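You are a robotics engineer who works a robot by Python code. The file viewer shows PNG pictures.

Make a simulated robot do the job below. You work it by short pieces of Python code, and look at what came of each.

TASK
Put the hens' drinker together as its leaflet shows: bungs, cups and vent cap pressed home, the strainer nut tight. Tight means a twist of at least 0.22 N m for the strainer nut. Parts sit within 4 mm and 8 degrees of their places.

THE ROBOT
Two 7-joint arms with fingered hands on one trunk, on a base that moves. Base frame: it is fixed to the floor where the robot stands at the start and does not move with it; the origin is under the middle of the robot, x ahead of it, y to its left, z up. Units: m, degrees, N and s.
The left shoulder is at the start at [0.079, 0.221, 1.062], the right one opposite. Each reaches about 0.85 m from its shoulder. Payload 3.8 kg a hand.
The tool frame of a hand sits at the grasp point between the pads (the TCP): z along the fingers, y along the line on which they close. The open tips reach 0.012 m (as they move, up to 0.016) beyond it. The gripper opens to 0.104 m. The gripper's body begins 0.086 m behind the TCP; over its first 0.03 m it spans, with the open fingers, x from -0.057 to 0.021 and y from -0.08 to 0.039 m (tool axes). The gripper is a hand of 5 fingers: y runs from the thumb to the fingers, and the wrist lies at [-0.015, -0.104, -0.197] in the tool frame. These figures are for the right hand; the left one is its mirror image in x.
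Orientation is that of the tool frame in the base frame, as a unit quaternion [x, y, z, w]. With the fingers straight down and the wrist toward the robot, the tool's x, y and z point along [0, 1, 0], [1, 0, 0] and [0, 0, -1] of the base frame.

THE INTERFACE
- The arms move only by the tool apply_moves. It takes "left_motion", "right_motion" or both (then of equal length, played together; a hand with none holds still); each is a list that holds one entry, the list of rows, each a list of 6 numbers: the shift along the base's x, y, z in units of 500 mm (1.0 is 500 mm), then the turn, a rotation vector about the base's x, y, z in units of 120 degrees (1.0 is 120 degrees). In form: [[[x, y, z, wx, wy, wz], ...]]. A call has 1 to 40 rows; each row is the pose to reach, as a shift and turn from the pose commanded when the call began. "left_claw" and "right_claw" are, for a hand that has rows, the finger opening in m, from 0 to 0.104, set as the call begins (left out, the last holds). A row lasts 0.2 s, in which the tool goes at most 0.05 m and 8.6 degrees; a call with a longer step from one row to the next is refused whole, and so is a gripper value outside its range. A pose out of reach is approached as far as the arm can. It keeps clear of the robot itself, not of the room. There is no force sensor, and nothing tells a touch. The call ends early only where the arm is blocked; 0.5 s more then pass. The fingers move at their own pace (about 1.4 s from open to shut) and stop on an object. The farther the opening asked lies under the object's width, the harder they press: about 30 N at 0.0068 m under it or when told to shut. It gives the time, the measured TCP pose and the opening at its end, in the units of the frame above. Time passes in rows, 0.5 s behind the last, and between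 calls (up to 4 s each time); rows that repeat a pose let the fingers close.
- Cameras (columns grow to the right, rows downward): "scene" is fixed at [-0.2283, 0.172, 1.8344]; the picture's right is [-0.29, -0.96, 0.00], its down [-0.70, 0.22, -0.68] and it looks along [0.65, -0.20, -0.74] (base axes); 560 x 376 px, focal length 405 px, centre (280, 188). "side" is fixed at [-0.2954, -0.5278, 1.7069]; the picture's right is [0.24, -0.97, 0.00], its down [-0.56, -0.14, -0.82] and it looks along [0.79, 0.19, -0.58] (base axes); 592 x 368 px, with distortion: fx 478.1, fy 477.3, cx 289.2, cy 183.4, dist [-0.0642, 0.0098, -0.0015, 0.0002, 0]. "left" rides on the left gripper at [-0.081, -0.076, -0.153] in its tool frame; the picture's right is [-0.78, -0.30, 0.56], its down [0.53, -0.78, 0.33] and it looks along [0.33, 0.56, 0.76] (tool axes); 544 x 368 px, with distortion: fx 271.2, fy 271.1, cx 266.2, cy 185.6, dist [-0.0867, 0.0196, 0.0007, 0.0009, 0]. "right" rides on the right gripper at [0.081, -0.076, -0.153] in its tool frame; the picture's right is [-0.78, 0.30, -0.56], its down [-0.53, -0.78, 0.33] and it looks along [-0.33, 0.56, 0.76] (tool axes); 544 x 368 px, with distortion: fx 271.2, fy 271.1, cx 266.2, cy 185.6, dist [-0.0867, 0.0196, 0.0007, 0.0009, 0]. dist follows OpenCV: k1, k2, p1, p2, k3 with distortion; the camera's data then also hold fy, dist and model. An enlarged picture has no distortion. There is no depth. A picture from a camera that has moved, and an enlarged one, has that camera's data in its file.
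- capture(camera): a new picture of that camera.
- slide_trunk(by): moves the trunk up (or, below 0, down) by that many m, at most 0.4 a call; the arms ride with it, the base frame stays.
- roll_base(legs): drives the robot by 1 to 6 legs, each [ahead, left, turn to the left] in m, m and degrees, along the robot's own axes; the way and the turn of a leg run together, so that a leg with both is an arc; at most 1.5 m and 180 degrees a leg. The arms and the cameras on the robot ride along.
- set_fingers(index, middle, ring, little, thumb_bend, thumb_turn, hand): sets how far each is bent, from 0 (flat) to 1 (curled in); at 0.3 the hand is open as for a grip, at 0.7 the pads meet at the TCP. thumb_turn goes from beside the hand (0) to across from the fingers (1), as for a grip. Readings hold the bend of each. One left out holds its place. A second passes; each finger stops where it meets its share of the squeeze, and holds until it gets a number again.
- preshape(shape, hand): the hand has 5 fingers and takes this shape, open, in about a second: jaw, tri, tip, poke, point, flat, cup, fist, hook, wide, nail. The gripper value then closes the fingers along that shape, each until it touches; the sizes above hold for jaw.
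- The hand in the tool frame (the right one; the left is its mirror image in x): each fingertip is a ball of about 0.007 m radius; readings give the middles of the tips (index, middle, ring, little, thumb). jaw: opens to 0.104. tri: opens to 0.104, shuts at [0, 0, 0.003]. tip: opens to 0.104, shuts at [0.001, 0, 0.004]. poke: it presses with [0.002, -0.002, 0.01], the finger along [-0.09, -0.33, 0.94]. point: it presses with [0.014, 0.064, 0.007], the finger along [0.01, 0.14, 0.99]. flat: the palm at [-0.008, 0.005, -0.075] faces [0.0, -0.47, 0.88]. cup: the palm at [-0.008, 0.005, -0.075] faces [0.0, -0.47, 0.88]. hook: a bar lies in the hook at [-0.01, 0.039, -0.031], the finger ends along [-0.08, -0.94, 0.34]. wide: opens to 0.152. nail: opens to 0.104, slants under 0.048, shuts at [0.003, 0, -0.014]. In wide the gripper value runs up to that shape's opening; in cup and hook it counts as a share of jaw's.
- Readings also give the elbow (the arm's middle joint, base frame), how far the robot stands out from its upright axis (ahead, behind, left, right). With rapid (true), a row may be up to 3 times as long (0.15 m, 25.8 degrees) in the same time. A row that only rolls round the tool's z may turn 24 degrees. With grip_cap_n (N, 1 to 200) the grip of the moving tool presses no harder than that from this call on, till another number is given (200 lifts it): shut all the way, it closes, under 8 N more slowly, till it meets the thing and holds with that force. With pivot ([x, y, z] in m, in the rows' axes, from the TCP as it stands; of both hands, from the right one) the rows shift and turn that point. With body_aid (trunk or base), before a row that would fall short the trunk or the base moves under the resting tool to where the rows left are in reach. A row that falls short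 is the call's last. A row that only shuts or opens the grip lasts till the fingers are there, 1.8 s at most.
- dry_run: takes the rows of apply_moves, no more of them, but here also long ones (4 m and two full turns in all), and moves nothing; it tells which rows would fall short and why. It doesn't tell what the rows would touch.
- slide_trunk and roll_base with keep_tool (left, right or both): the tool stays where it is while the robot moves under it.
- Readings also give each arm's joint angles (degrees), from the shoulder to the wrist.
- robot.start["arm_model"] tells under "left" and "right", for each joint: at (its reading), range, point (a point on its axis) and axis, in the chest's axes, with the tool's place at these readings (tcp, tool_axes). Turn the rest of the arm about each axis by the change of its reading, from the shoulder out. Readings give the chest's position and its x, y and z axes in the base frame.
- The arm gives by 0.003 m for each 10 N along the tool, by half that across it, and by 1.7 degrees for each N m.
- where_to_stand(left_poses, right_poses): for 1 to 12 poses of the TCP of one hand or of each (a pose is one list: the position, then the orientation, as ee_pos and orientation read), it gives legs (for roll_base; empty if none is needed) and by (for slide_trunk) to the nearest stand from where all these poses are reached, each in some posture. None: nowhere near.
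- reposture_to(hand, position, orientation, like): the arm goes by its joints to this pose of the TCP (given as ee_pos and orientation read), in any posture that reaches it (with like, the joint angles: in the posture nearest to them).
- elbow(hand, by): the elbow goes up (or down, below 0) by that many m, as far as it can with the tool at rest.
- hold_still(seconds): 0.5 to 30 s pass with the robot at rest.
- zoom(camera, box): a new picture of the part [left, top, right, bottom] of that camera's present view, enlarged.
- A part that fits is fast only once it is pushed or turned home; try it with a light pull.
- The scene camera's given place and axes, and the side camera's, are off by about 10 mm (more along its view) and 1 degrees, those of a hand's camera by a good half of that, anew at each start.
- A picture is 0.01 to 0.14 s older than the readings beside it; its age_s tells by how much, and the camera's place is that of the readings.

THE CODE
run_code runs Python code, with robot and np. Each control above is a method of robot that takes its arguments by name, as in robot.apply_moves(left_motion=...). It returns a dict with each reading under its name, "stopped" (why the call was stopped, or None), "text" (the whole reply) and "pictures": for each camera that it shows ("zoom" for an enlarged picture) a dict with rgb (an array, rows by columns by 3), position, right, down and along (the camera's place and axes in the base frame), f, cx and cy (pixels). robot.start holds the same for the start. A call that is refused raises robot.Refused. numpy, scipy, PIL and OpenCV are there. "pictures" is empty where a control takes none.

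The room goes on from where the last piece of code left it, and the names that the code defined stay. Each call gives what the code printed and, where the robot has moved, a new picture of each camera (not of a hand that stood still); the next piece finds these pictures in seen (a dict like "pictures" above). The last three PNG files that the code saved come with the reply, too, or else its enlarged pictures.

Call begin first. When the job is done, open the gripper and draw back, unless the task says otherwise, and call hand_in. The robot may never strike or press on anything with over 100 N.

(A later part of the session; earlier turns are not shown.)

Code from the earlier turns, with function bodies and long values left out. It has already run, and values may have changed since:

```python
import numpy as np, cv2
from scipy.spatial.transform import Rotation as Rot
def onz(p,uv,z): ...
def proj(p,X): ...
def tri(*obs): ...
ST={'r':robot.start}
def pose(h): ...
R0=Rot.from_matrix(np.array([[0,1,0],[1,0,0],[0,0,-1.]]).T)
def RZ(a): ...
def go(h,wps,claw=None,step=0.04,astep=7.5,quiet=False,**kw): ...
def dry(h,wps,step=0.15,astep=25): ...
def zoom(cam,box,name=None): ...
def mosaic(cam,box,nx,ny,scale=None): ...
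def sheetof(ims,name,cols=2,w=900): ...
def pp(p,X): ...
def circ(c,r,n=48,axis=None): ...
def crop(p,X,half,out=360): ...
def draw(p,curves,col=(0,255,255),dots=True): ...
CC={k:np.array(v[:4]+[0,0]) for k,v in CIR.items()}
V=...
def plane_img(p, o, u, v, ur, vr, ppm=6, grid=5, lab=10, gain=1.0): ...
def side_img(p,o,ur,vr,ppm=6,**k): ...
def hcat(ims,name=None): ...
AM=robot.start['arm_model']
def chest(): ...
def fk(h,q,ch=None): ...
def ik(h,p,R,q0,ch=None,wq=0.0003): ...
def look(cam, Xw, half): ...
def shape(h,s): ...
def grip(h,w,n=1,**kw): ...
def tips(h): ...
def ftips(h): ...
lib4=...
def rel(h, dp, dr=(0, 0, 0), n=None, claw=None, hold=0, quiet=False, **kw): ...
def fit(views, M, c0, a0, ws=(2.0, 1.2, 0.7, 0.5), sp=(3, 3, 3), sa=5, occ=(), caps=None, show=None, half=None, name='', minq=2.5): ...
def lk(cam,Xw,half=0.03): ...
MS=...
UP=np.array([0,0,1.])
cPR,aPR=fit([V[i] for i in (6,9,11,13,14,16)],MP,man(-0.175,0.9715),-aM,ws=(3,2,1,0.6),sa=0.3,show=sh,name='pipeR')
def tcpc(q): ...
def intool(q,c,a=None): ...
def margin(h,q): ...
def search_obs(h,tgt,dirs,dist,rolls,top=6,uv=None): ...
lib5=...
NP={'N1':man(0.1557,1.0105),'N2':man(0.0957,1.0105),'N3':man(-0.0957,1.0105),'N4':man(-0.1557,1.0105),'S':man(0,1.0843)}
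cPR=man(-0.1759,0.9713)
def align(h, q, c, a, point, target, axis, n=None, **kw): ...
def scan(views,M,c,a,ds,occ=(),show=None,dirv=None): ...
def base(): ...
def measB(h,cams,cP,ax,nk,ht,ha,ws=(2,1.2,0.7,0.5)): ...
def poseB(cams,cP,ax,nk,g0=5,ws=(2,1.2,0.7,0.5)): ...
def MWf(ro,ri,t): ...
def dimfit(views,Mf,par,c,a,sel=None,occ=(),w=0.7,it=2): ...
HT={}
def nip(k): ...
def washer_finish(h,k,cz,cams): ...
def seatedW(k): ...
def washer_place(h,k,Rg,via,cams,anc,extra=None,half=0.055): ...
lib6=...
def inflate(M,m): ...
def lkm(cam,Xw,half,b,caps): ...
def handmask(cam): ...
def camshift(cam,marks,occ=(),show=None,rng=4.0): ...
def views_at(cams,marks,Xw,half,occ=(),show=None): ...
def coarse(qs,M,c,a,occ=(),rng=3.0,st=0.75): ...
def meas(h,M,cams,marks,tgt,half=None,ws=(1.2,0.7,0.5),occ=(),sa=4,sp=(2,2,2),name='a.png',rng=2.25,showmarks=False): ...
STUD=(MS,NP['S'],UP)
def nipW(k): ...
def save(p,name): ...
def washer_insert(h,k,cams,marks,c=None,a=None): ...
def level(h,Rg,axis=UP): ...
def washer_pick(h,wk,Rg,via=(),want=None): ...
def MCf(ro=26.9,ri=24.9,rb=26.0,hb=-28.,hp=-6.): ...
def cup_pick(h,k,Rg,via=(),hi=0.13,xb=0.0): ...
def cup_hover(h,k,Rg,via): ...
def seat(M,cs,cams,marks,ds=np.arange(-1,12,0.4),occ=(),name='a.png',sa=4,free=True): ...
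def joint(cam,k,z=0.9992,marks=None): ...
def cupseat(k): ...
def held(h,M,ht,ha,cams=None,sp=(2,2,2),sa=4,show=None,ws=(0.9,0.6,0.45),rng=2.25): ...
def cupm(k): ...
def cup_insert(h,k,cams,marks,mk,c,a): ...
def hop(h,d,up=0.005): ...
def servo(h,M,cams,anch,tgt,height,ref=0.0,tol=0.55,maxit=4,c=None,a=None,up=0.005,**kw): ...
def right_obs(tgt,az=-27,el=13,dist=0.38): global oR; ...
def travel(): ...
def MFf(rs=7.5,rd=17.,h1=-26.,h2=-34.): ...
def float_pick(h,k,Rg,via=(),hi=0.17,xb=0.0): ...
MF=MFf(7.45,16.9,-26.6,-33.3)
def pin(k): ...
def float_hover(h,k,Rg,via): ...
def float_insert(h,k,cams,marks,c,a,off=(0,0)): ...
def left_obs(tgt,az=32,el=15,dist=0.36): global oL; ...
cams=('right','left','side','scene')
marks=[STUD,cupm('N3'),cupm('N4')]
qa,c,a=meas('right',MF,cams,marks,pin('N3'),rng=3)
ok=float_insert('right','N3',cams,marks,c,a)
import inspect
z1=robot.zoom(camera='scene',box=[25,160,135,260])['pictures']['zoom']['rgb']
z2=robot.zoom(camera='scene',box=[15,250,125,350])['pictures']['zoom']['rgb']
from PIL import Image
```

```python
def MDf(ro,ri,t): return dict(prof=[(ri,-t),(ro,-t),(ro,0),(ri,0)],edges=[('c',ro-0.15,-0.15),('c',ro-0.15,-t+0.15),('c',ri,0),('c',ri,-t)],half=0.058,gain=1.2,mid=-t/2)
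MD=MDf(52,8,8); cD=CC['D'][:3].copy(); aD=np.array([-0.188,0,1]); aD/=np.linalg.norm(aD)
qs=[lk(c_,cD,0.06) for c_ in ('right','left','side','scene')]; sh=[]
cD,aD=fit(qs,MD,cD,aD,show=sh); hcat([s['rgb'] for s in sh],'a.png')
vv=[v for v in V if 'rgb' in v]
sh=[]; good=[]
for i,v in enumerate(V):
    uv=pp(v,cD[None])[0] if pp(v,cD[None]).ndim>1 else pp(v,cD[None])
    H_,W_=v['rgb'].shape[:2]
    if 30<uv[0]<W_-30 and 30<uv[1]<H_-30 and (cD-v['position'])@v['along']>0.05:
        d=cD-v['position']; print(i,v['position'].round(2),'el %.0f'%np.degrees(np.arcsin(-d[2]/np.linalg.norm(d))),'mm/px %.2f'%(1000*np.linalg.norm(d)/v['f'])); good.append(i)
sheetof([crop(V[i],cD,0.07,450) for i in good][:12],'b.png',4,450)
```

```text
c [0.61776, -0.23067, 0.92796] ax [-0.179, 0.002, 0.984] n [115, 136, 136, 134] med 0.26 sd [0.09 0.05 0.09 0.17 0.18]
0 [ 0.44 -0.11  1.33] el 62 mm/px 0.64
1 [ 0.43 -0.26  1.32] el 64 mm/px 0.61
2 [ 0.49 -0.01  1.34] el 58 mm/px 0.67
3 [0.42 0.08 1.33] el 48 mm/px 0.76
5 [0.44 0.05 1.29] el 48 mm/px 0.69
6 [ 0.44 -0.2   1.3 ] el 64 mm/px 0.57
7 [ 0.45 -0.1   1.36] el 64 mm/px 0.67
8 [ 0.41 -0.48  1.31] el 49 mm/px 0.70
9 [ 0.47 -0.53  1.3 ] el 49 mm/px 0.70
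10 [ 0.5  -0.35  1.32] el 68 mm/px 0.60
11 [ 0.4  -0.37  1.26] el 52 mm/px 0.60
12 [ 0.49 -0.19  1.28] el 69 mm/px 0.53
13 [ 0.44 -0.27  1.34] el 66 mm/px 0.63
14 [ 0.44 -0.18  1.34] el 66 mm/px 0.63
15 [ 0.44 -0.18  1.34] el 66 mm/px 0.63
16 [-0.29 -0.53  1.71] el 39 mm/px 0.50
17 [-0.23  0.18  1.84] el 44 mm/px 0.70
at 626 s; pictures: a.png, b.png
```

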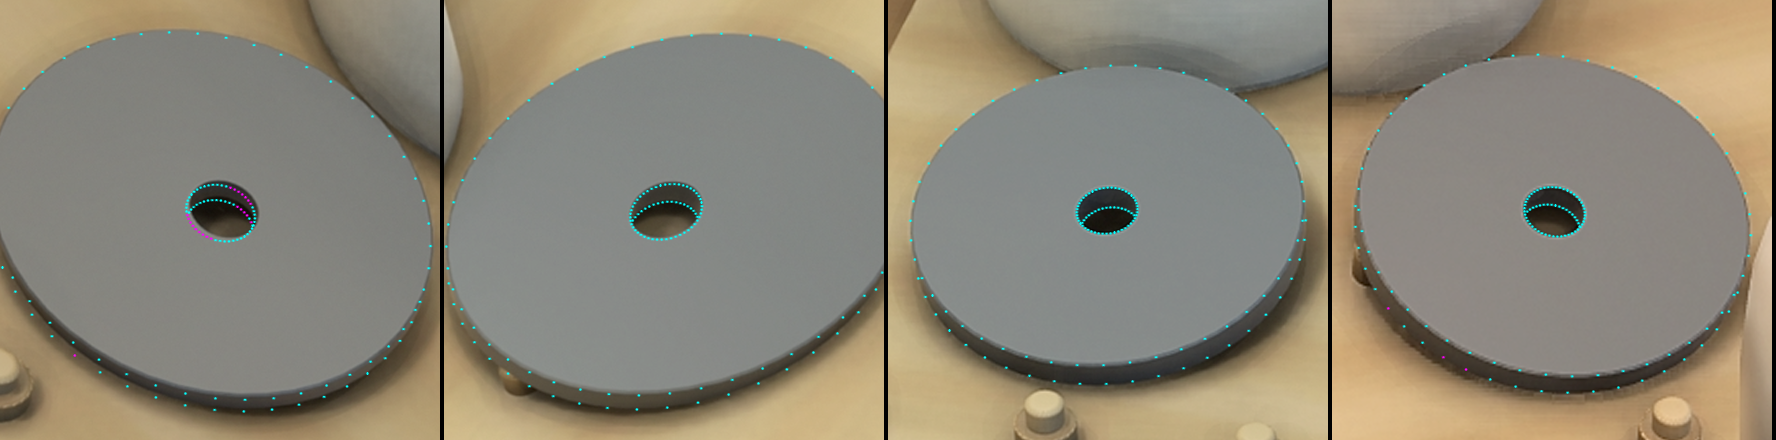

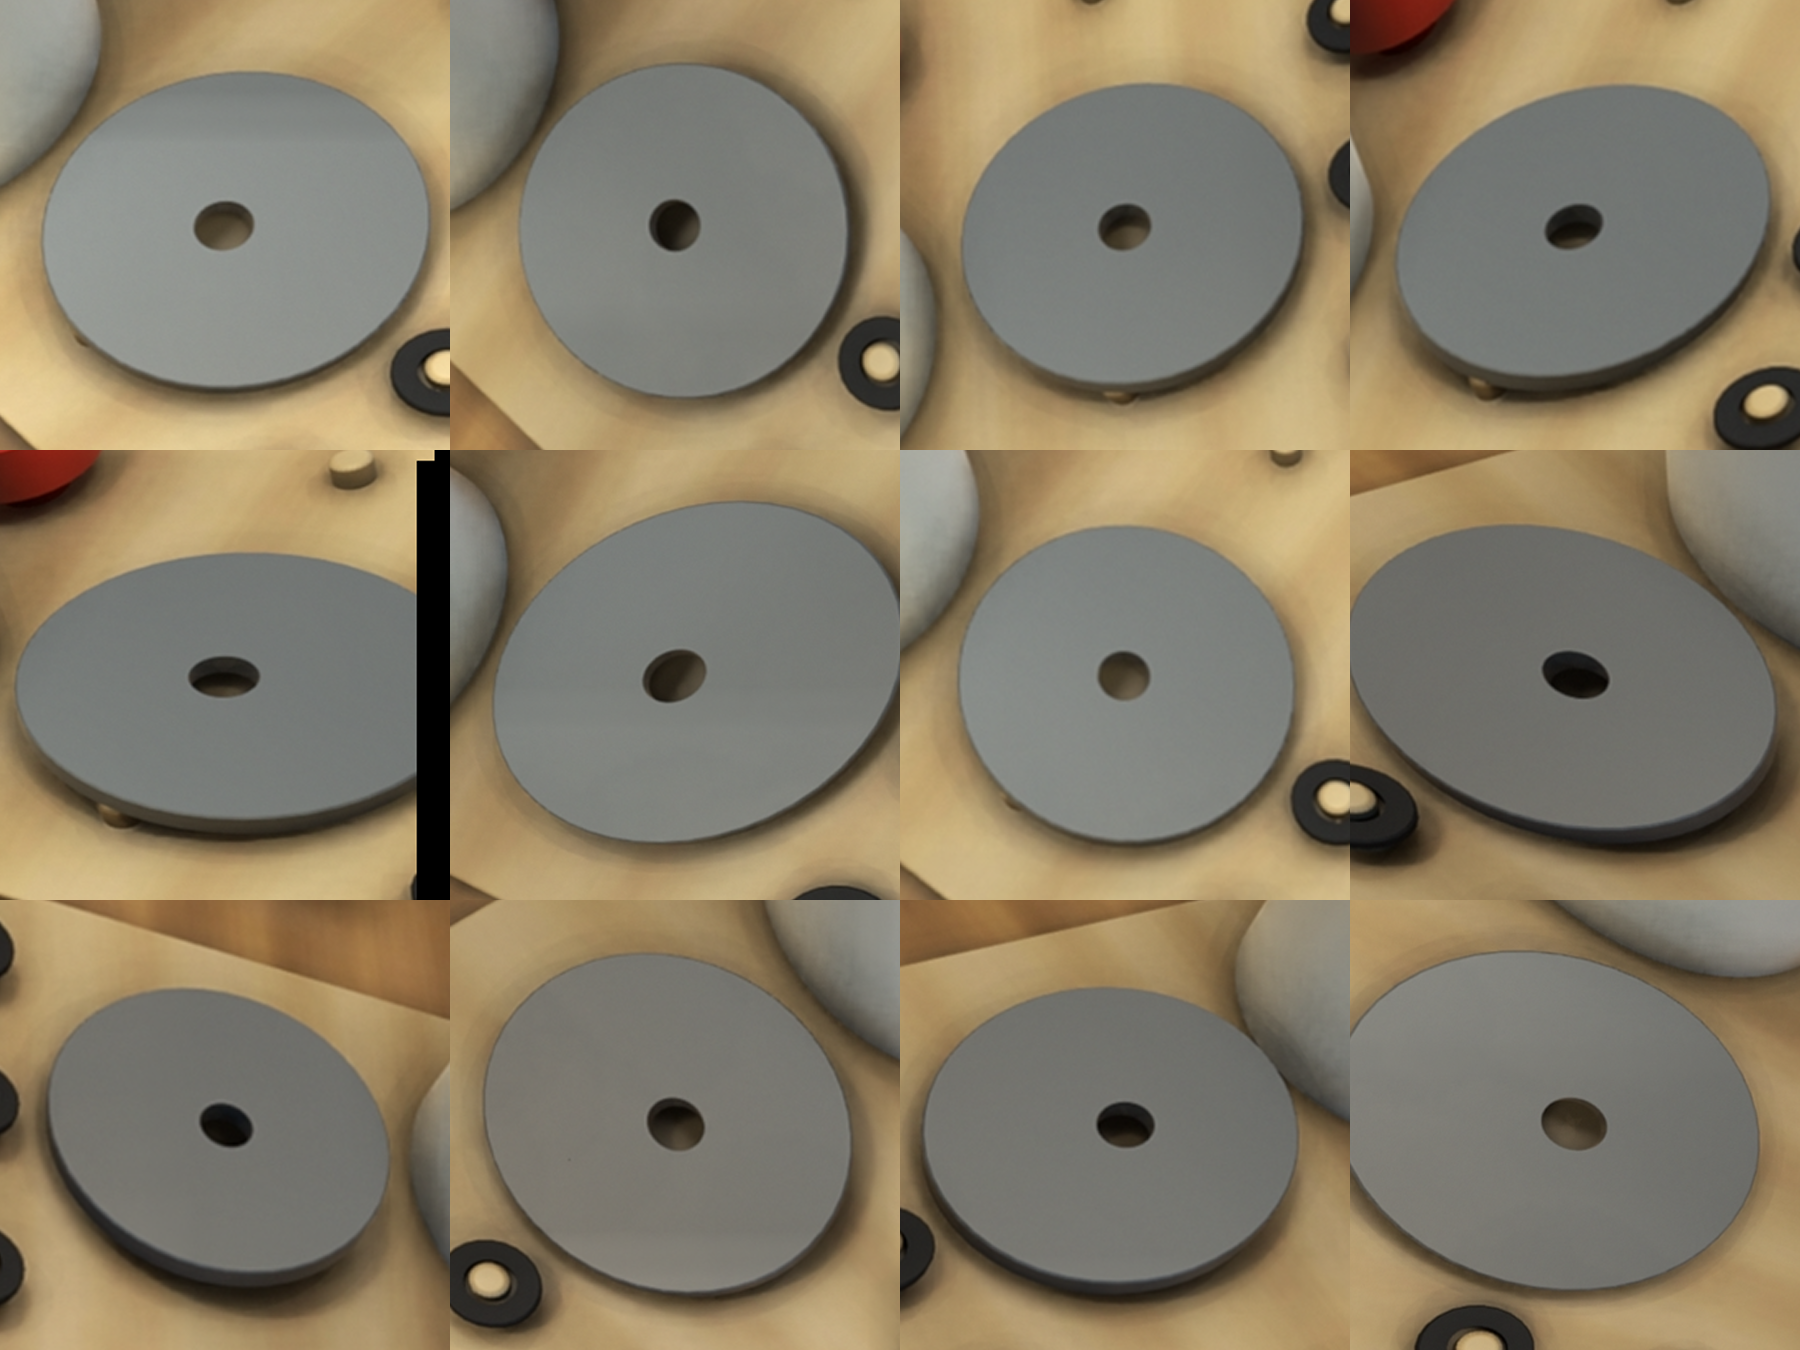

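```python
shape('right','wide'); grip('right',0.125,grip_cap_n=10); tips('right')
Rt_=Rot.align_vectors([aD],[UP])[0]
for yaw in (60,70,80,90):
    Rg=Rt_*RZ(yaw)*R0; p=cD+aD*0.0; q,ep,er=ik('right',p,Rg,ST['r']['right_joint angles']); print(yaw,q,round(ep,4),round(er,1),margin('right',q),fk('right',q)[2][3].round(3))
for yaw in (30,45,60,75):
    for z in (1.06,1.12,1.19,1.24):
        q,ep,er=ik('right',np.r_[NP['S'][:2],z],RZ(yaw)*R0,ST['r']['right_joint angles']); print('stud',yaw,z,q,round(ep,4),round(er,1),margin('right',q),fk('right',q)[2][3].round(3))
print(AM['right']['range'],AM['left']['range'])
```

```text
wide 0.125 [0.25, 0.25, 0.23, 0.17, 0.0, 1.0] [[0.006, 0.0675, -0.0038], [-0.0115, 0.0677, -0.0023], [-0.0279, 0.071, -0.0057], [-0.0427, 0.067, -0.0262], [-0.0003, -0.0679, -0.0042]]
60 [ 73.  42. -65.  93.  76. -55. -18.] 0.0 0.0 51.0 [ 0.297 -0.54   1.079]
70 [ 73.  40. -64.  88.  84. -59. -33.] 0.0 0.0 56.0 [ 0.302 -0.532  1.077]
80 [ 74.  38. -64.  83.  90. -64. -47.] 0.0 0.0 51.0 [ 0.309 -0.523  1.079]
90 [ 77.  35. -65.  77.  96. -69. -59.] 0.0 0.0 46.0 [ 0.32  -0.51   1.088]
stud 30 1.06 [107. -23. -87.  29.  80. -64.  24.] 0.0001 0.0 0.0 [ 0.33  -0.223  1.209]
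stud 30 1.12 [115. -23. -90.  26.  90. -65.  22.] 0.0048 1.5 0.0 [ 0.321 -0.223  1.242]
stud 30 1.19 [122. -23. -90.  23.  96. -68.  20.] 0.0134 4.2 0.0 [ 0.31  -0.223  1.272]
stud 30 1.24 [126. -23. -90.  21.  99. -69.  18.] 0.0213 6.7 0.0 [ 0.302 -0.223  1.288]
stud 45 1.06 [107. -23. -85.  23.  91. -61.   2.] 0.0002 0.1 0.0 [ 0.329 -0.223  1.21 ]
stud 45 1.12 [114. -23. -90.  22. 101. -63.   1.] 0.0053 1.6 0.0 [ 0.322 -0.223  1.238]
stud 45 1.19 [121. -23. -90.  19. 106. -66.   0.] 0.0141 4.4 0.0 [ 0.312 -0.223  1.268]
stud 45 1.24 [126. -23. -90.  17. 109. -67.  -0.] 0.0222 7.0 0.0 [ 0.302 -0.223  1.288]
stud 60 1.06 [107. -23. -89.  19. 107. -61. -20.] 0.0048 1.5 0.0 [ 0.33  -0.223  1.208]
stud 60 1.12 [113. -23. -89.  18. 111. -64. -19.] 0.0099 3.1 0.0 [ 0.324 -0.223  1.234]
stud 60 1.19 [120. -23. -89.  16. 115. -67. -19.] 0.0186 5.9 0.0 [ 0.313 -0.223  1.264]
stud 60 1.24 [124. -23. -89.  14. 117. -68. -19.] 0.0267 8.4 0.0 [ 0.306 -0.223  1.28 ]
stud 75 1.06 [106. -23. -89.  16. 117. -64. -39.] 0.0128 4.0 0.0 [ 0.33  -0.223  1.204]
stud 75 1.12 [112. -23. -89.  14. 120. -67. -38.] 0.0177 5.6 0.0 [ 0.325 -0.223  1.23 ]
stud 75 1.19 [119. -23. -88.  13. 122. -70. -36.] 0.0262 8.3 0.0 [ 0.315 -0.223  1.26 ]
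stud 75 1.24 [122. -23. -80.  11. 116. -72. -35.] 0.0342 10.9 0.0 [ 0.308 -0.224  1.276]
[[-66.0, 170.0], [-23.0, 147.0], [-147.0, 147.0], [2.0, 144.0], [-164.0, 164.0], [-115.0, 115.0], [-172.0, 172.0]] [[-66.0, 170.0], [-23.0, 147.0], [-147.0, 147.0], [2.0, 144.0], [-164.0, 164.0], [-115.0, 115.0], [-172.0, 172.0]]
at 628 s; pictures: scene, right, side
```

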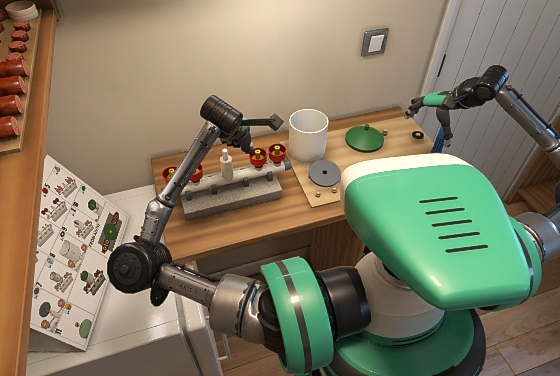

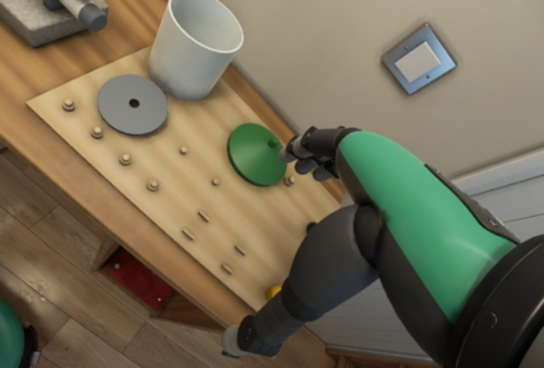

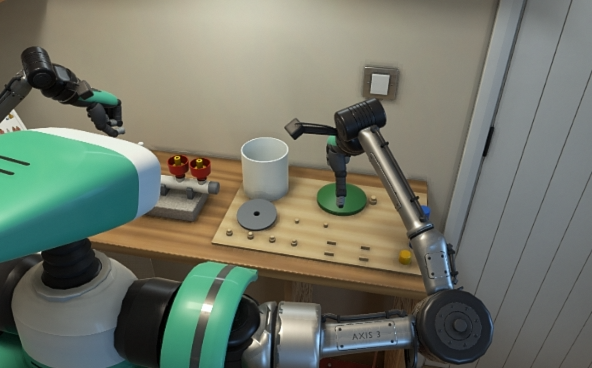

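```python
print(cPR,aPR)
def chest_at(bx,by,dz=0):
    cp,cR=chest(); b=base(); return cp+[bx-b[0],by-b[1],dz],cR
q0=ST['r']['left_joint angles']
for bx,by in ((0.03,-0.14),(0.03,-0.25),(0.05,-0.35)):
    ch=chest_at(bx,by)
    for yaw in (-70,-80,-90):
        q,ep,er=ik('left',cD,Rt_*RZ(yaw)*R0,q0,ch); print('disc',by,yaw,q,round(ep,4),round(er,1),margin('left',q),fk('left',q,ch)[2][3].round(3))
    for yaw in (-20,-50,-80):
        q,ep,er=ik('left',CC['T'][:3],RZ(yaw)*R0,q0,ch); print('tank',by,yaw,q,round(ep,4),round(er,1),margin('left',q),fk('left',q,ch)[2][3].round(3))
for by,dz in ((-0.14,0),(-0.2,0),(-0.2,0.1)):
  ch=chest_at(0.03,by,dz)
  for yaw in (-20,-50):
    for z in (1.06,1.19,1.25,1.32):
        q,ep,er=ik('left',np.r_[NP['S'][:2],z],RZ(yaw)*R0,q0,ch); print('stud',by,dz,yaw,z,q,round(ep,4),round(er,1),margin('left',q),fk('left',q,ch)[2][3].round(3))
```

```text
[ 0.6428 -0.0977  0.9713] [ 0.0393 -0.9991 -0.0161]
disc -0.14 -70 [ 80.  14. -73.  74.  73. -56. -18.] 0.0 0.0 37.0 [0.354 0.125 1.086]
disc -0.14 -80 [ 81.  12. -72.  68.  81. -59. -34.] 0.0 0.0 35.0 [0.356 0.115 1.091]
disc -0.14 -90 [ 82.   9. -72.  61.  89. -63. -49.] 0.0 0.0 32.0 [0.359 0.1   1.096]
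tank -0.14 -20 [103. -17. -82.  11.  79. -58.  10.] 0.0085 2.5 6.0 [ 0.343 -0.032  1.195]
tank -0.14 -50 [ 99. -15. -44.  11.  62. -61. -30.] 0.0181 5.4 8.0 [ 0.35  -0.014  1.194]
tank -0.14 -80 [ 98. -12. -43.  11.  75. -69. -62.] 0.038 11.7 9.0 [0.355 0.001 1.189]
disc -0.25 -70 [ 74.  30. -65.  85.  77. -59. -27.] 0.0 0.0 53.0 [0.324 0.094 1.07 ]
disc -0.25 -80 [ 76.  28. -65.  79.  85. -63. -41.] 0.0 0.0 51.0 [0.33  0.085 1.078]
disc -0.25 -90 [ 78.  25. -66.  73.  91. -68. -54.] 0.0 0.0 47.0 [0.339 0.071 1.084]
tank -0.25 -20 [ 98.   6. -72.  38.  69. -65.  11.] 0.0 0.0 29.0 [ 0.367 -0.026  1.177]
tank -0.25 -50 [101.  -4. -66.  11.  90. -67. -39.] 0.0055 1.7 9.0 [ 0.362 -0.076  1.195]
tank -0.25 -80 [101.  -2. -67.  11. 102. -75. -69.] 0.0274 8.7 9.0 [ 0.364 -0.066  1.195]
disc -0.35 -70 [ 69.  46. -59.  93.  85. -60. -35.] 0.0 0.0 51.0 [0.296 0.064 1.073]
disc -0.35 -80 [ 71.  43. -60.  88.  91. -65. -48.] 0.0 0.0 50.0 [0.307 0.052 1.075]
disc -0.35 -90 [ 74.  41. -63.  83.  97. -70. -60.] 0.0 0.0 45.0 [0.317 0.043 1.082]
tank -0.35 -20 [ 93.  24. -66.  58.  68. -70.  10.] 0.0 0.0 45.0 [ 0.372 -0.034  1.155]
tank -0.35 -50 [ 96.  18. -64.  37.  89. -73. -35.] 0.0 0.0 35.0 [ 0.38  -0.063  1.171]
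tank -0.35 -80 [100.   6. -56.  11.  92. -85. -75.] 0.0164 5.2 9.0 [ 0.386 -0.122  1.195]
stud -0.14 0 -20 1.06 [ 95.  52. -72.  90.  78. -71.  17.] 0.0 0.0 44.0 [0.276 0.294 1.165]
stud -0.14 0 -20 1.19 [116.  46. -81.  77.  90. -79.  13.] 0.0 0.0 36.0 [0.284 0.271 1.24 ]
stud -0.14 0 -20 1.25 [124.  40. -82.  67.  94. -84.   9.] 0.0 0.0 31.0 [0.288 0.247 1.277]
stud -0.14 0 -20 1.32 [129.  30. -79.  48.  93. -91.   2.] 0.0 0.0 24.0 [0.298 0.202 1.309]
stud -0.14 0 -50 1.06 [ 93.  49. -68.  77.  98. -74. -23.] 0.0 0.0 41.0 [0.286 0.284 1.159]
stud -0.14 0 -50 1.19 [113.  41. -76.  62. 106. -84. -24.] 0.0 0.0 31.0 [0.302 0.252 1.236]
stud -0.14 0 -50 1.25 [121.  34. -79.  50. 109. -90. -27.] 0.0 0.0 25.0 [0.307 0.221 1.273]
stud -0.14 0 -50 1.32 [ 128.   14.  -56.   13.   85. -102.  -40.] 0.0008 0.3 11.0 [0.314 0.129 1.326]
stud -0.2 0 -20 1.06 [ 93.  57. -69.  87.  81. -71.   9.] 0.0 0.0 44.0 [0.256 0.251 1.161]
stud -0.2 0 -20 1.19 [115.  50. -78.  74.  91. -81.   5.] 0.0 0.0 34.0 [0.271 0.227 1.234]
stud -0.2 0 -20 1.25 [124.  44. -82.  63.  95. -85.   2.] 0.0 0.0 30.0 [0.277 0.203 1.271]
stud -0.2 0 -20 1.32 [132.  33. -84.  44.  97. -91.  -6.] 0.0 0.0 24.0 [0.286 0.156 1.315]
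stud -0.2 0 -50 1.06 [ 93.  52. -67.  72. 101. -76. -31.] 0.0 0.0 39.0 [0.275 0.235 1.16 ]
stud -0.2 0 -50 1.19 [114.  44. -77.  57. 108. -87. -32.] 0.0 0.0 28.0 [0.292 0.204 1.237]
stud -0.2 0 -50 1.25 [122.  36. -80.  42. 110. -93. -36.] 0.0 0.0 22.0 [0.301 0.17  1.275]
stud -0.2 0 -50 1.32 [ 129.   18.  -56.   11.   84. -103.  -46.] 0.0061 1.8 9.0 [0.307 0.089 1.328]
stud -0.2 0.1 -20 1.06 [ 77.  58. -65.  90.  74. -62.   9.] 0.0 0.0 53.0 [0.244 0.255 1.214]
stud -0.2 0.1 -20 1.19 [100.  57. -74.  85.  85. -72.   8.] 0.0 0.0 43.0 [0.256 0.251 1.281]
stud -0.2 0.1 -20 1.25 [108.  53. -75.  79.  88. -78.   7.] 0.0 0.0 37.0 [0.267 0.238 1.308]
stud -0.2 0.1 -20 1.32 [120.  48. -81.  69.  94. -83.   4.] 0.0 0.0 32.0 [0.272 0.219 1.352]
stud -0.2 0.1 -50 1.06 [ 76.  53. -59.  75.  94. -69. -34.] 0.0 0.0 46.0 [0.262 0.239 1.207]
stud -0.2 0.1 -50 1.19 [ 98.  51. -70.  70. 103. -78. -31.] 0.0 0.0 37.0 [0.279 0.231 1.277]
stud -0.2 0.1 -50 1.25 [108.  48. -75.  63. 106. -83. -31.] 0.0 0.0 32.0 [0.285 0.219 1.312]
stud -0.2 0.1 -50 1.32 [118.  41. -79.  51. 109. -90. -34.] 0.0 0.0 25.0 [0.295 0.191 1.354]
at 628 s; pictures: none, as the robot has not moved
```

```python
shape('right','fist'); shape('left','wide')
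for w in (0.126,0.115,0.104,0.118):
    grip('left',w,grip_cap_n=10); tips('left')
RgD=Rt_*RZ(-82)*R0
wantD=np.array([0.004,0.0,-0.002])
pD=cD-RgD.apply(wantD)
wps=[([0.52,-0.05,1.16],RZ(-45)*R0),(pD+aD*0.16,RgD),(pD+aD*0.04,RgD,0.025)]
dry('left',wps+[(pD,RgD)])
go('left',wps)
sh=[]; qs=[lk(c_,cD,0.08) for c_ in ('left','right','side','scene')]
c,a=fit(qs[:1],MD,cD,aD,show=sh); print(intool(qs[0],c,a))
hcat([crop(q,cD+[0,0,0.02],0.09,460)['rgb'] for q in qs],'a.png')
```

```text
wide 0.1261 [0.25, 0.24, 0.23, 0.16, 0.0, 1.0] [[-0.0056, 0.0691, -0.0045], [0.0115, 0.0696, -0.0031], [0.0268, 0.0707, -0.0053], [0.043, 0.067, -0.0279], [0.0005, -0.0694, -0.0036]]
wide 0.1131 [0.29, 0.28, 0.26, 0.23, 0.38, 0.97] [[-0.0064, 0.0611, -0.0004], [0.0107, 0.0621, 0.0013], [0.0263, 0.066, -0.0024], [0.0422, 0.0631, -0.023], [0.0002, -0.0582, 0.0011]]
wide 0.1006 [0.32, 0.3, 0.3, 0.31, 0.32, 0.97] [[-0.0064, 0.0553, 0.0039], [0.0113, 0.0596, 0.0044], [0.0272, 0.0598, -0.0003], [0.0434, 0.0555, -0.0185], [-0.0005, -0.0592, 0.0025]]
wide 0.115 [0.26, 0.26, 0.25, 0.29, 0.08, 0.97] [[-0.0056, 0.0645, 0.0007], [0.0116, 0.0659, -0.0003], [0.0276, 0.0665, -0.0031], [0.041, 0.0569, -0.0196], [0.0002, -0.0663, -0.0015]]
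every row is in reach
left fingertips at the last pose, as now bent (base frame): [[0.618, -0.294, 0.925], [0.635, -0.294, 0.929], [0.65, -0.292, 0.935], [0.66, -0.281, 0.954], [0.606, -0.164, 0.926]]
left t=639.8 [ 0.6085 -0.231   0.9628] rot [  7.3  -8.4 -81.8] w 0.115 J [79.1, 11.9, -62.8, 72.2, 76.7, -67.4, -33.8] stopped: None
 c [0.61901, -0.23261, 0.92648] ax [-0.178, -0.012, 0.984] n [121] med 0.09 sd [0.29 0.18 0.47 0.4  0.43]
(array([0.002 , 0.0027, 0.0365]), array([-0.0013,  0.0141, -0.9999]))
at 640 s; pictures: scene, right, left, side, a.png
```

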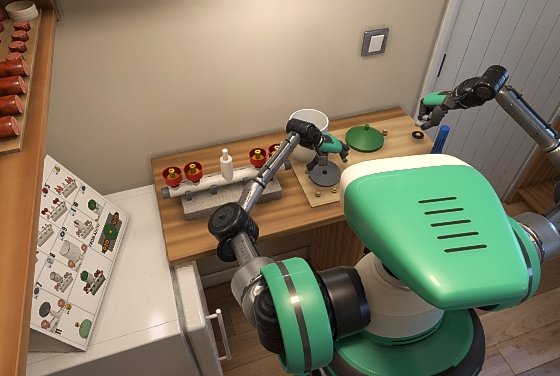

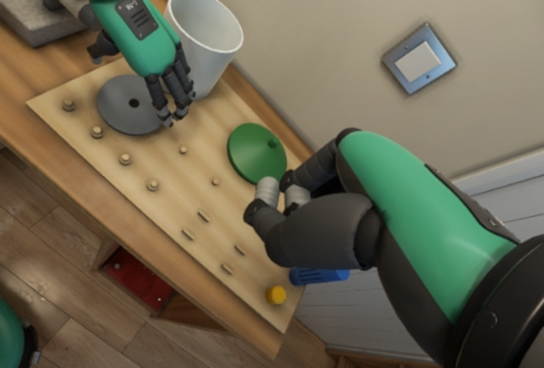

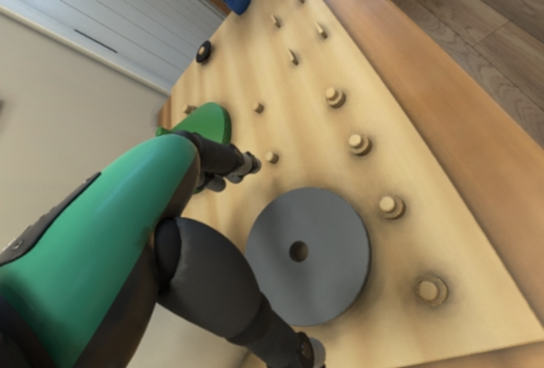

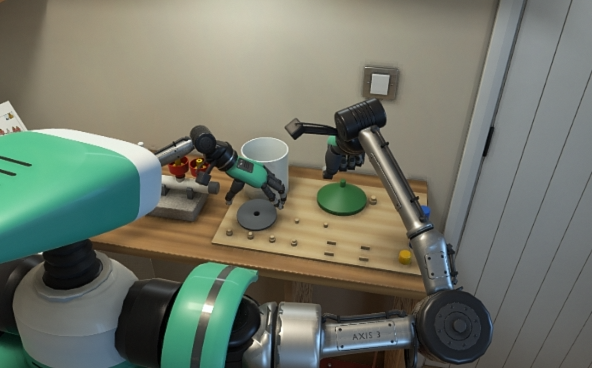

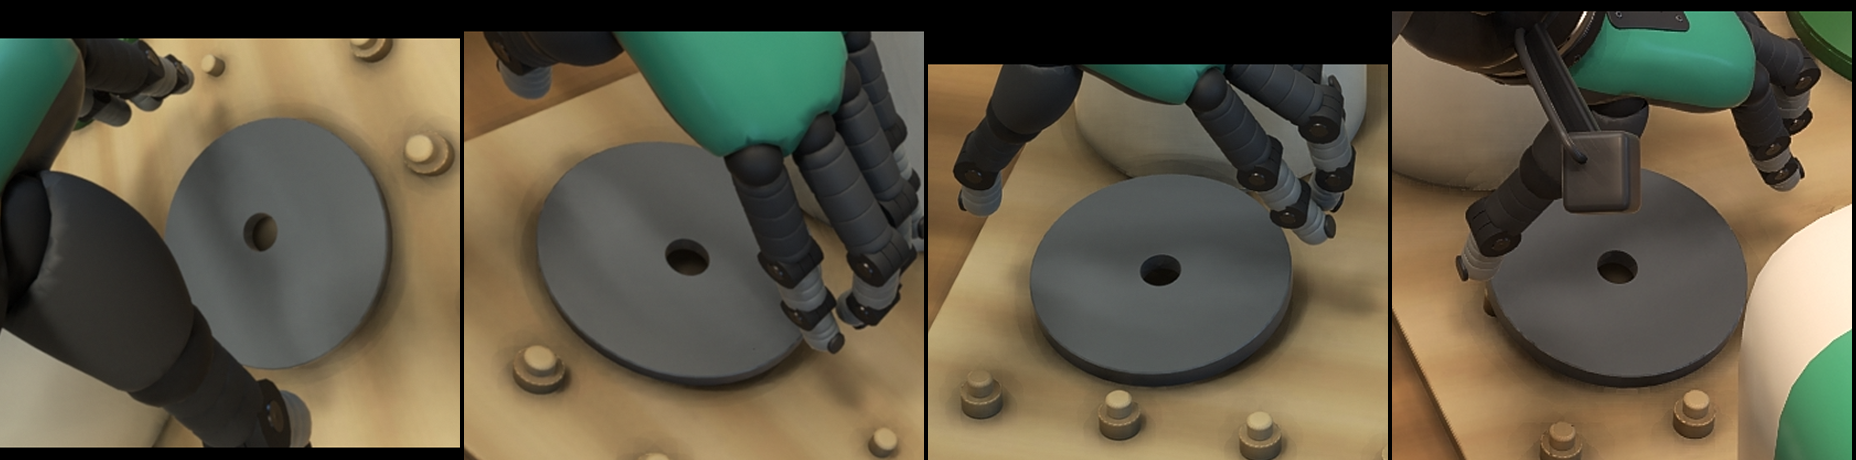

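```python
wantD=np.array([0.004,0.0,-0.001]); pD=cD-RgD.apply(wantD)
go('left',[(pD+aD*0.012,RgD,0.01),(pD,RgD,0.004)])
print(((ftips('left')-cD)@aD*1000).round(1))
grip('left',0.0,grip_cap_n=10,n=3); tips('left')
qs=[lk(c_,cD+[0,0,0.01],0.085) for c_ in ('left','right','side','scene')]; sh=[]
c,a=fit(qs,MD,cD,aD,show=sh); print(intool(qs[0],c,a))
print(((ftips('left')-c)@a*1000).round(1), np.linalg.norm(np.cross(ftips('left')-c,a),axis=1).round(4))
sheetof([crop(q,cD+[0,0,0.01],0.08,700) for q in qs],'a.png',2,700)
```

```text
left t=642.0 [ 0.6129 -0.2286  0.9289] rot [  7.5  -8.6 -81.8] w 0.115 J [76.6, 11.8, -64.7, 70.1, 76.4, -63.7, -36.4] stopped: None
[ 1.3  2.   4.8 25.3  3.5]
wide 0.095 [0.33, 0.33, 0.37, 0.38, 0.33, 0.97] [[-0.0063, 0.0555, 0.0037], [0.0108, 0.0553, 0.0043], [0.0279, 0.05, -0.0001], [0.0418, 0.0483, -0.0152], [0.0004, -0.0575, 0.0025]]
 c [0.61646, -0.22818, 0.92738] ax [-0.192, 0.005, 0.981] n [87, 107, 118, 82] med 0.35 sd [0.13 0.06 0.12 0.2  0.28]
(array([ 0.0028, -0.0006,  0.0021]), array([-0.0117, -0.0053, -0.9999]))
[-0.5 -1.3  3.  18.   1.4] [0.0563 0.0555 0.0552 0.0613 0.0578]
at 644 s; pictures: scene, left, side, a.png
```

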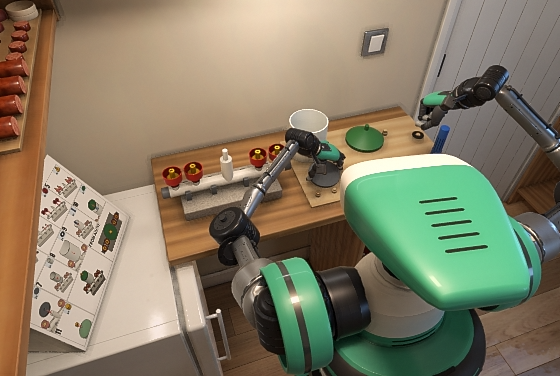

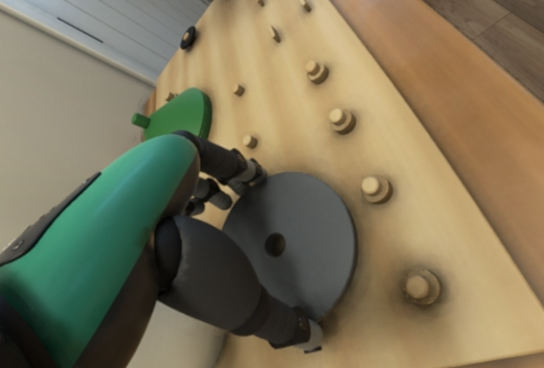

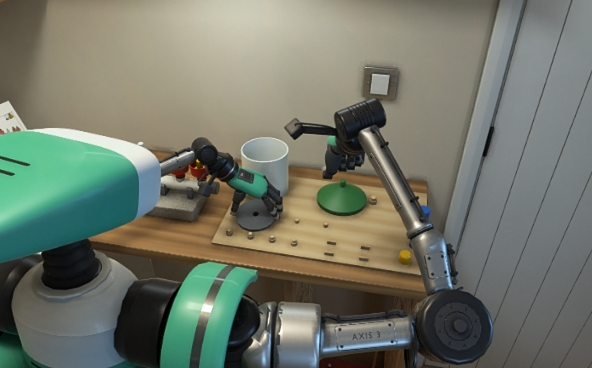

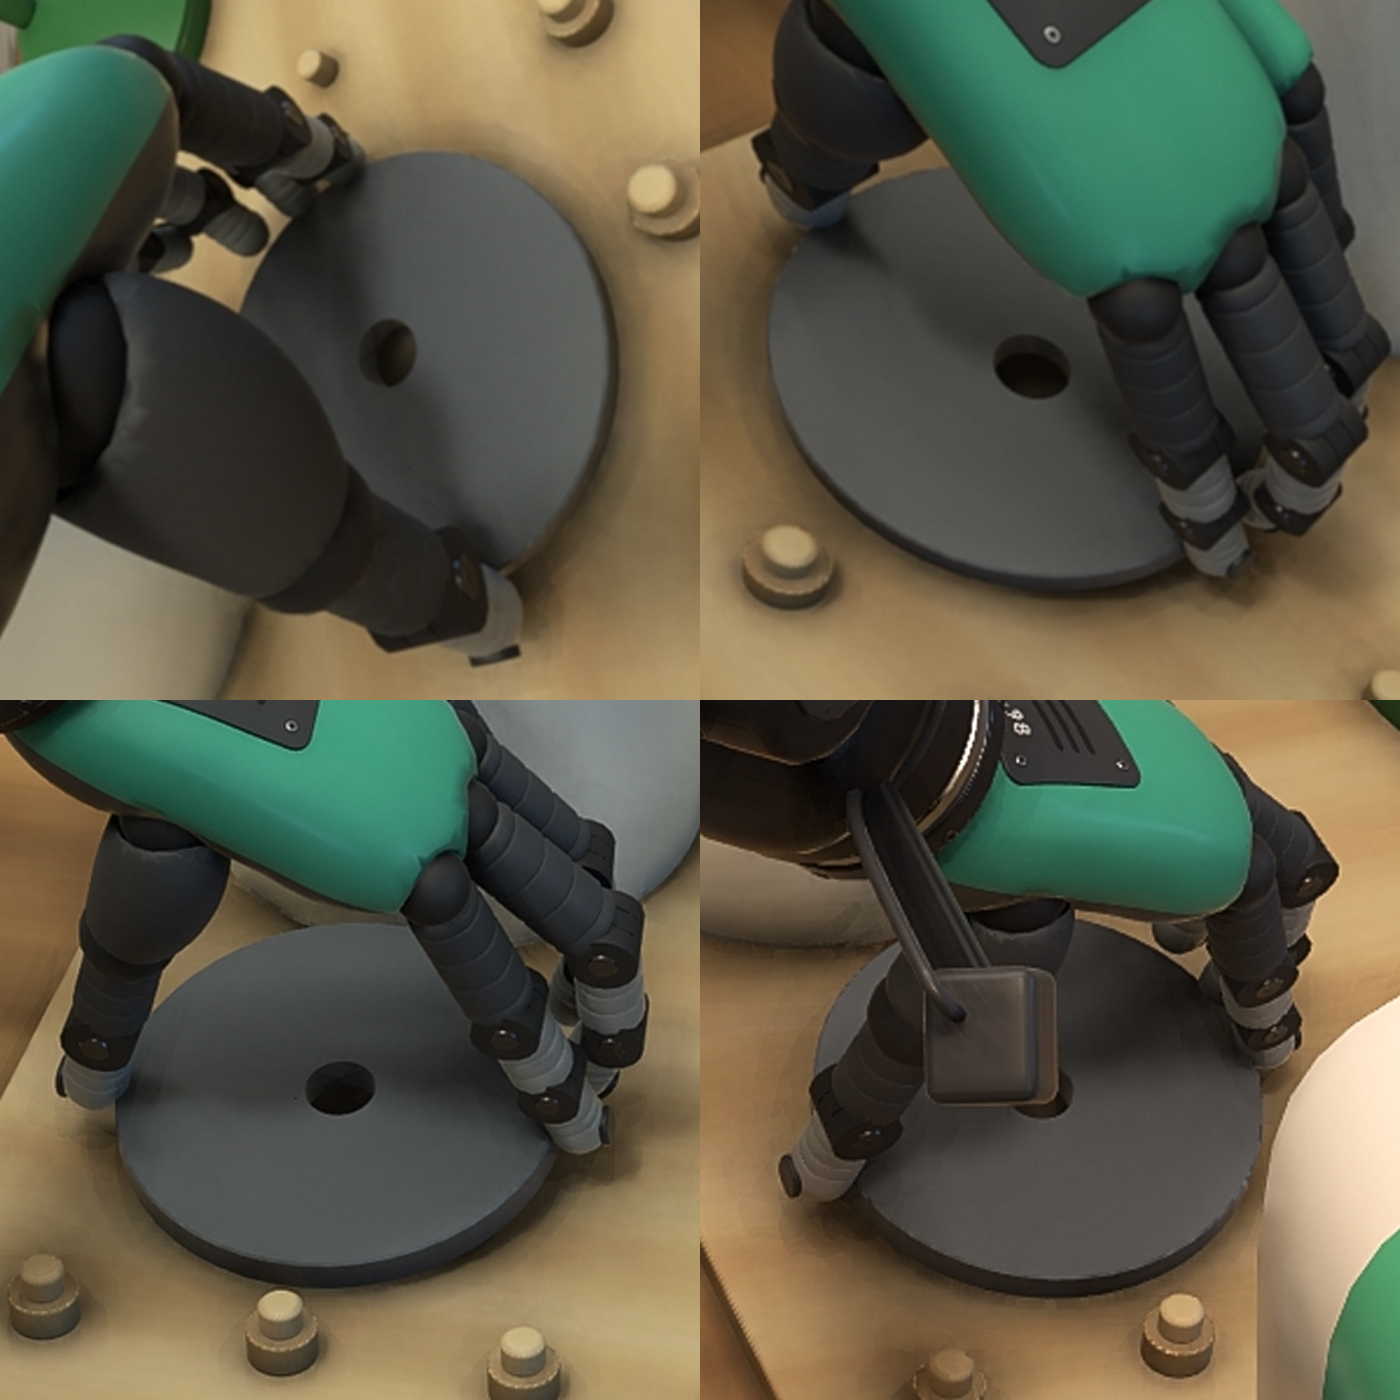

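```python
cD,aD=c,a
grip('left',0.116); rel('left',-aD*0.004+[0.0012,0,0],n=2); print(((ftips('left')-cD)@aD*1000).round(1))
grip('left',0.0,grip_cap_n=10,n=3); tips('left')
qs=[lk(c_,cD+[0,0,0.01],0.085) for c_ in ('left','right','side','scene')]; sh=[]
c,a=fit(qs,MD,cD,aD,show=sh); print(intool(qs[0],c,a))
print(((ftips('left')-c)@a*1000).round(1), np.linalg.norm(np.cross(ftips('left')-c,a),axis=1).round(4))
sheetof([crop(q,cD+[0,0,0.01],0.08,700) for q in qs],'a.png',2,700)
```

```text
left t=646.1 [ 0.6152 -0.23    0.9239] rot [  7.3  -8.5 -81.9] w 0.1125 J [76.3, 11.3, -64.8, 68.9, 76.4, -63.4, -37.1] stopped: None
[-5.5 -4.  -0.7 19.3 -1.7]
wide 0.1019 [0.33, 0.38, 0.4, 0.42, 0.19, 0.98] [[-0.0055, 0.0539, 0.0054], [0.011, 0.0491, 0.0037], [0.0283, 0.0468, -0.0003], [0.042, 0.0451, -0.0139], [-0.0014, -0.0666, -0.001]]
 c [0.61595, -0.22597, 0.92685] ax [-0.193, 0.075, 0.978] n [86, 65, 71, 69] med 0.51 sd [0.21 0.13 0.24 0.22 0.4 ]
(array([ 0.0012, -0.0029, -0.0029]), array([-0.0033, -0.0739, -0.9973]))
[-12.1 -10.1  -5.9   7.7   3.2] [0.0577 0.0534 0.057  0.064  0.0625]
at 647 s; pictures: scene, left, side, a.png
```

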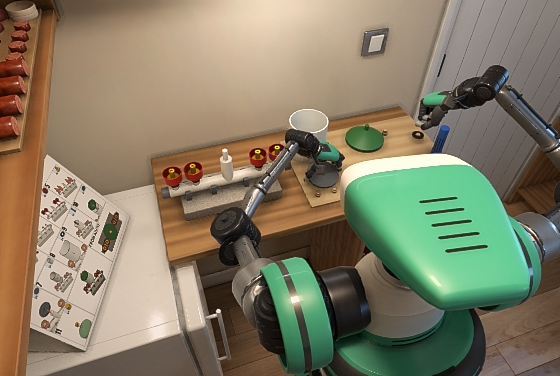

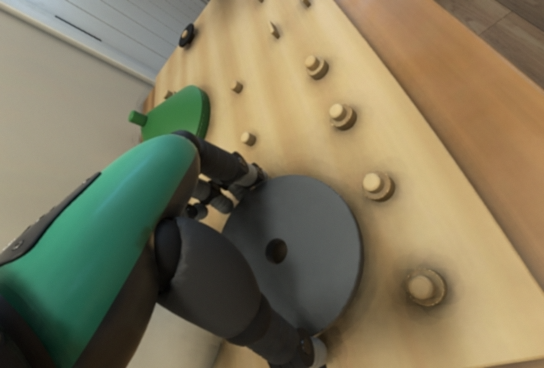

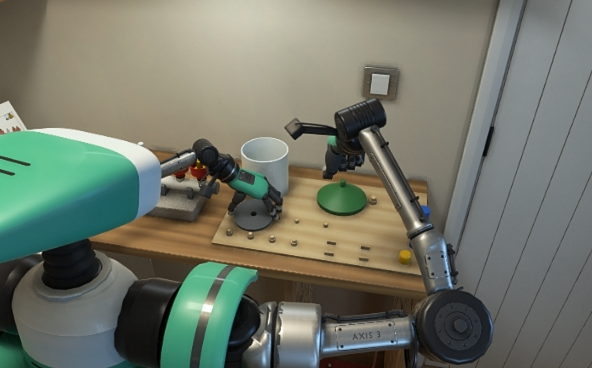

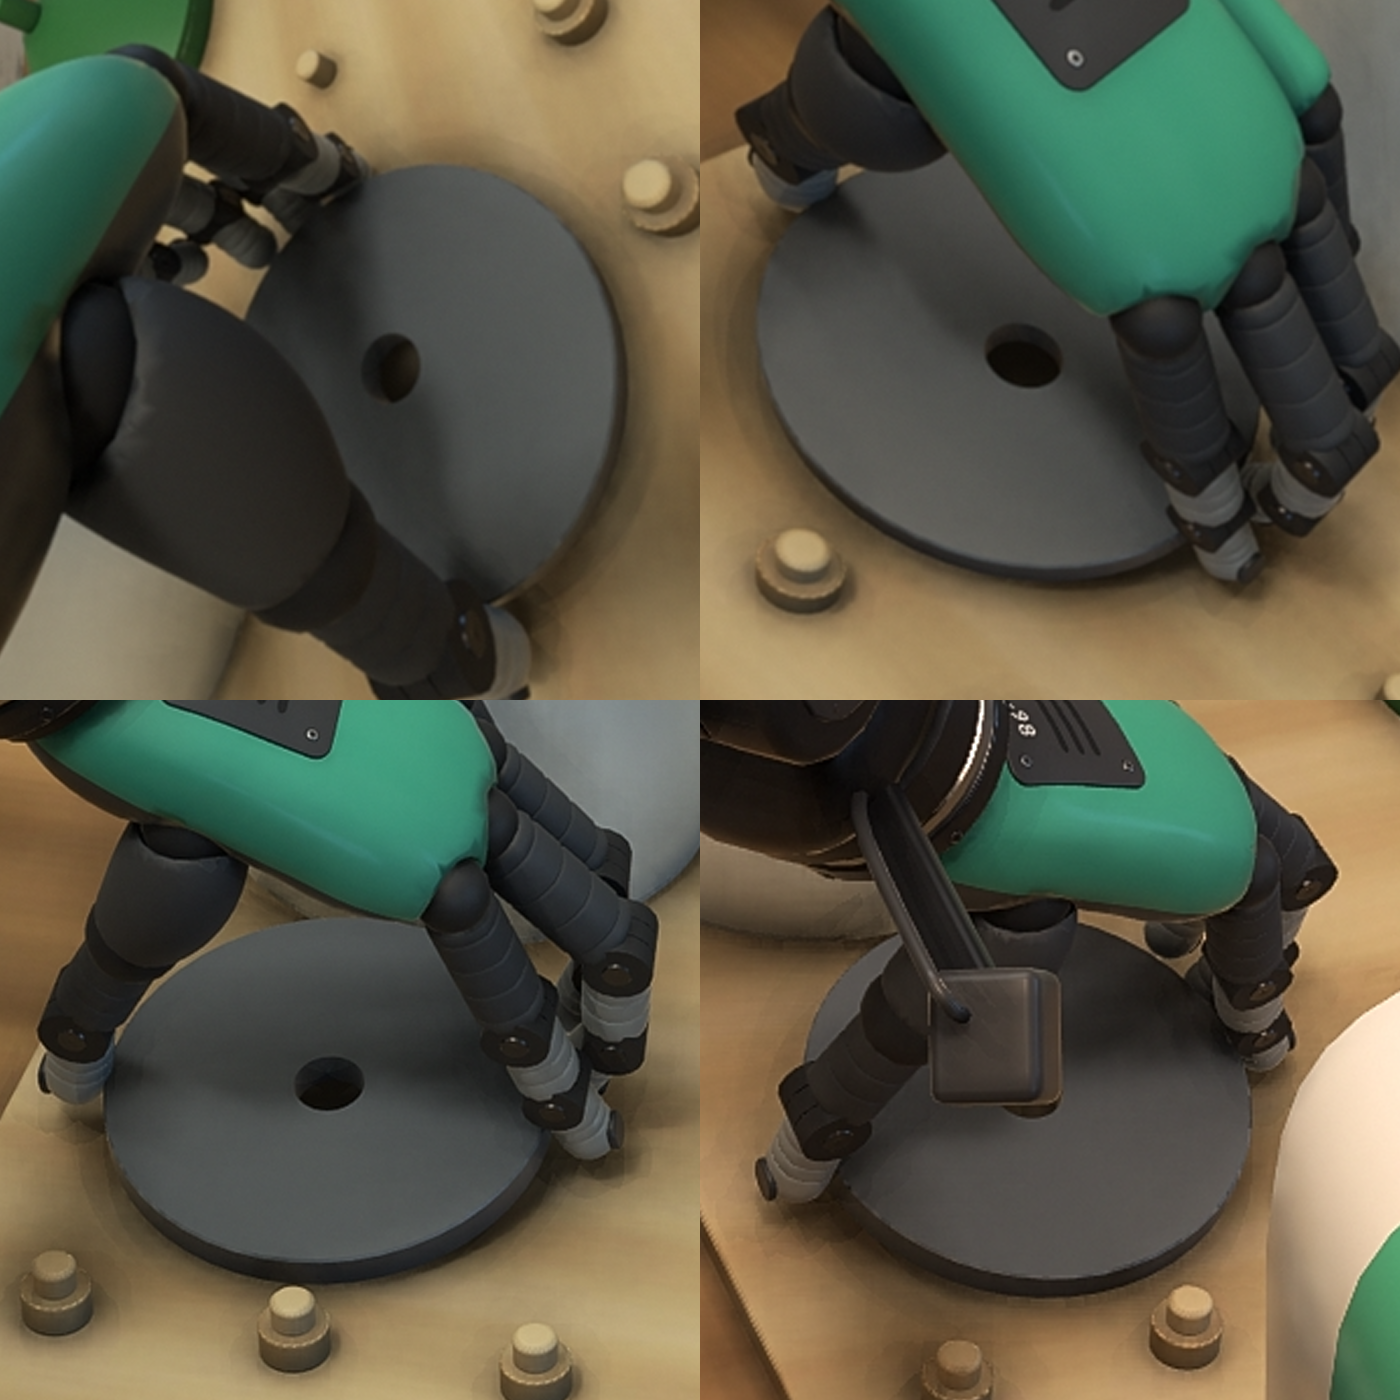

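```python
for q in qs: q['caps']=q['caps']+handmask('left')
c0=coarse(qs,MD,cD+[0,0.005,0],aD,(),4.0,1.0); sh=[]
c,a=fit(qs,MD,c0,aD,show=sh,ws=(2.5,1.2,0.7,0.5)); print(intool(qs[0],c,a))
print(((ftips('left')-c)@a*1000).round(1), np.linalg.norm(np.cross(ftips('left')-c,a),axis=1).round(4))
hcat([s['rgb'] for s in sh],'a.png')
```

```text
c [0.61491, -0.22315, 0.92793] ax [-0.196, -0.01, 0.981] n [104, 108, 115, 81] med 0.36 sd [0.13 0.06 0.13 0.22 0.28]
(array([ 0.0008, -0.0058, -0.0042]), array([-0.0179,  0.0093, -0.9998]))
[-8.4 -7.  -3.3 10.  -3.2] [0.0614 0.0569 0.0601 0.066  0.0597]
at 647 s; pictures: a.png
```

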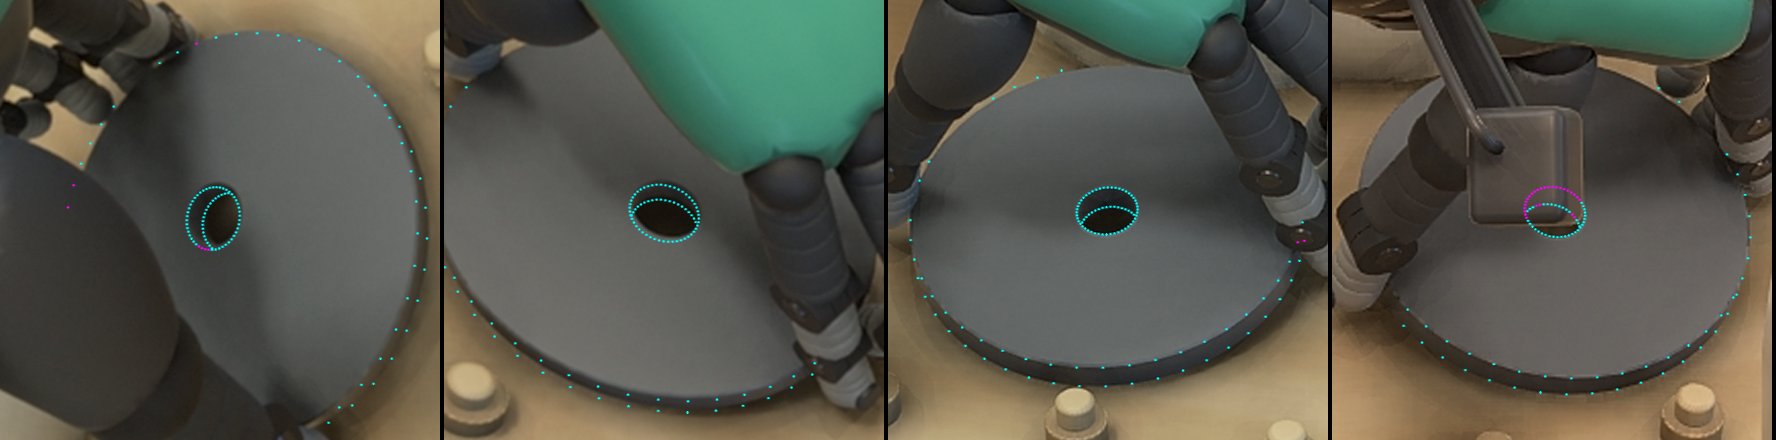

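```python
cD,aD=c,a
HT['left']=intool(qs[0],c,a)
rel('left',aD*0.015,n=4); tips('left'); VERB=False
p,R=pose('left')
qs=[lk(c_,p,0.075) for c_ in ('left','side','scene')]; sh=[]
for q in qs: q['caps']=q['caps']+handmask('left')
pc,Rt=tcpc(qs[0]); c0=coarse(qs,MD,pc+Rt.apply(HT['left'][0]),Rt.apply(HT['left'][1]),(),3.0,1.0)
c,a=fit(qs,MD,c0,Rt.apply(HT['left'][1]),show=sh,ws=(2.5,1.2,0.7,0.5)); print(intool(qs[0],c,a))
print(((ftips('left')-c)@a*1000).round(1), np.linalg.norm(np.cross(ftips('left')-c,a),axis=1).round(4))
hcat([s['rgb'] for s in sh],'a.png')
```

```text
left t=648.6 [ 0.6119 -0.2291  0.9392] rot [  7.4  -8.7 -81.9] w 0.0894 J [77.3, 11.8, -64.2, 70.6, 76.5, -64.8, -35.7] stopped: None
wide 0.0894 [0.34, 0.36, 0.4, 0.4, 0.36, 0.98] [[-0.0067, 0.0545, 0.004], [0.0108, 0.0522, 0.0042], [0.0283, 0.0468, -0.0003], [0.0432, 0.0481, -0.0141], [0.0002, -0.0595, 0.0014]]
 c [0.61082, -0.22789, 0.94292] ax [-0.149, 0.014, 0.989] n [102, 115, 82] med 0.27 sd [0.13 0.08 0.14 0.18 0.29]
(array([-0.0004, -0.0015, -0.004 ]), array([ 0.0324, -0.0086, -0.9994]))
[-8.5 -8.1 -3.  11.3 -4.8] [0.056  0.0546 0.0559 0.0655 0.0583]
at 649 s; pictures: scene, left, side, a.png
```

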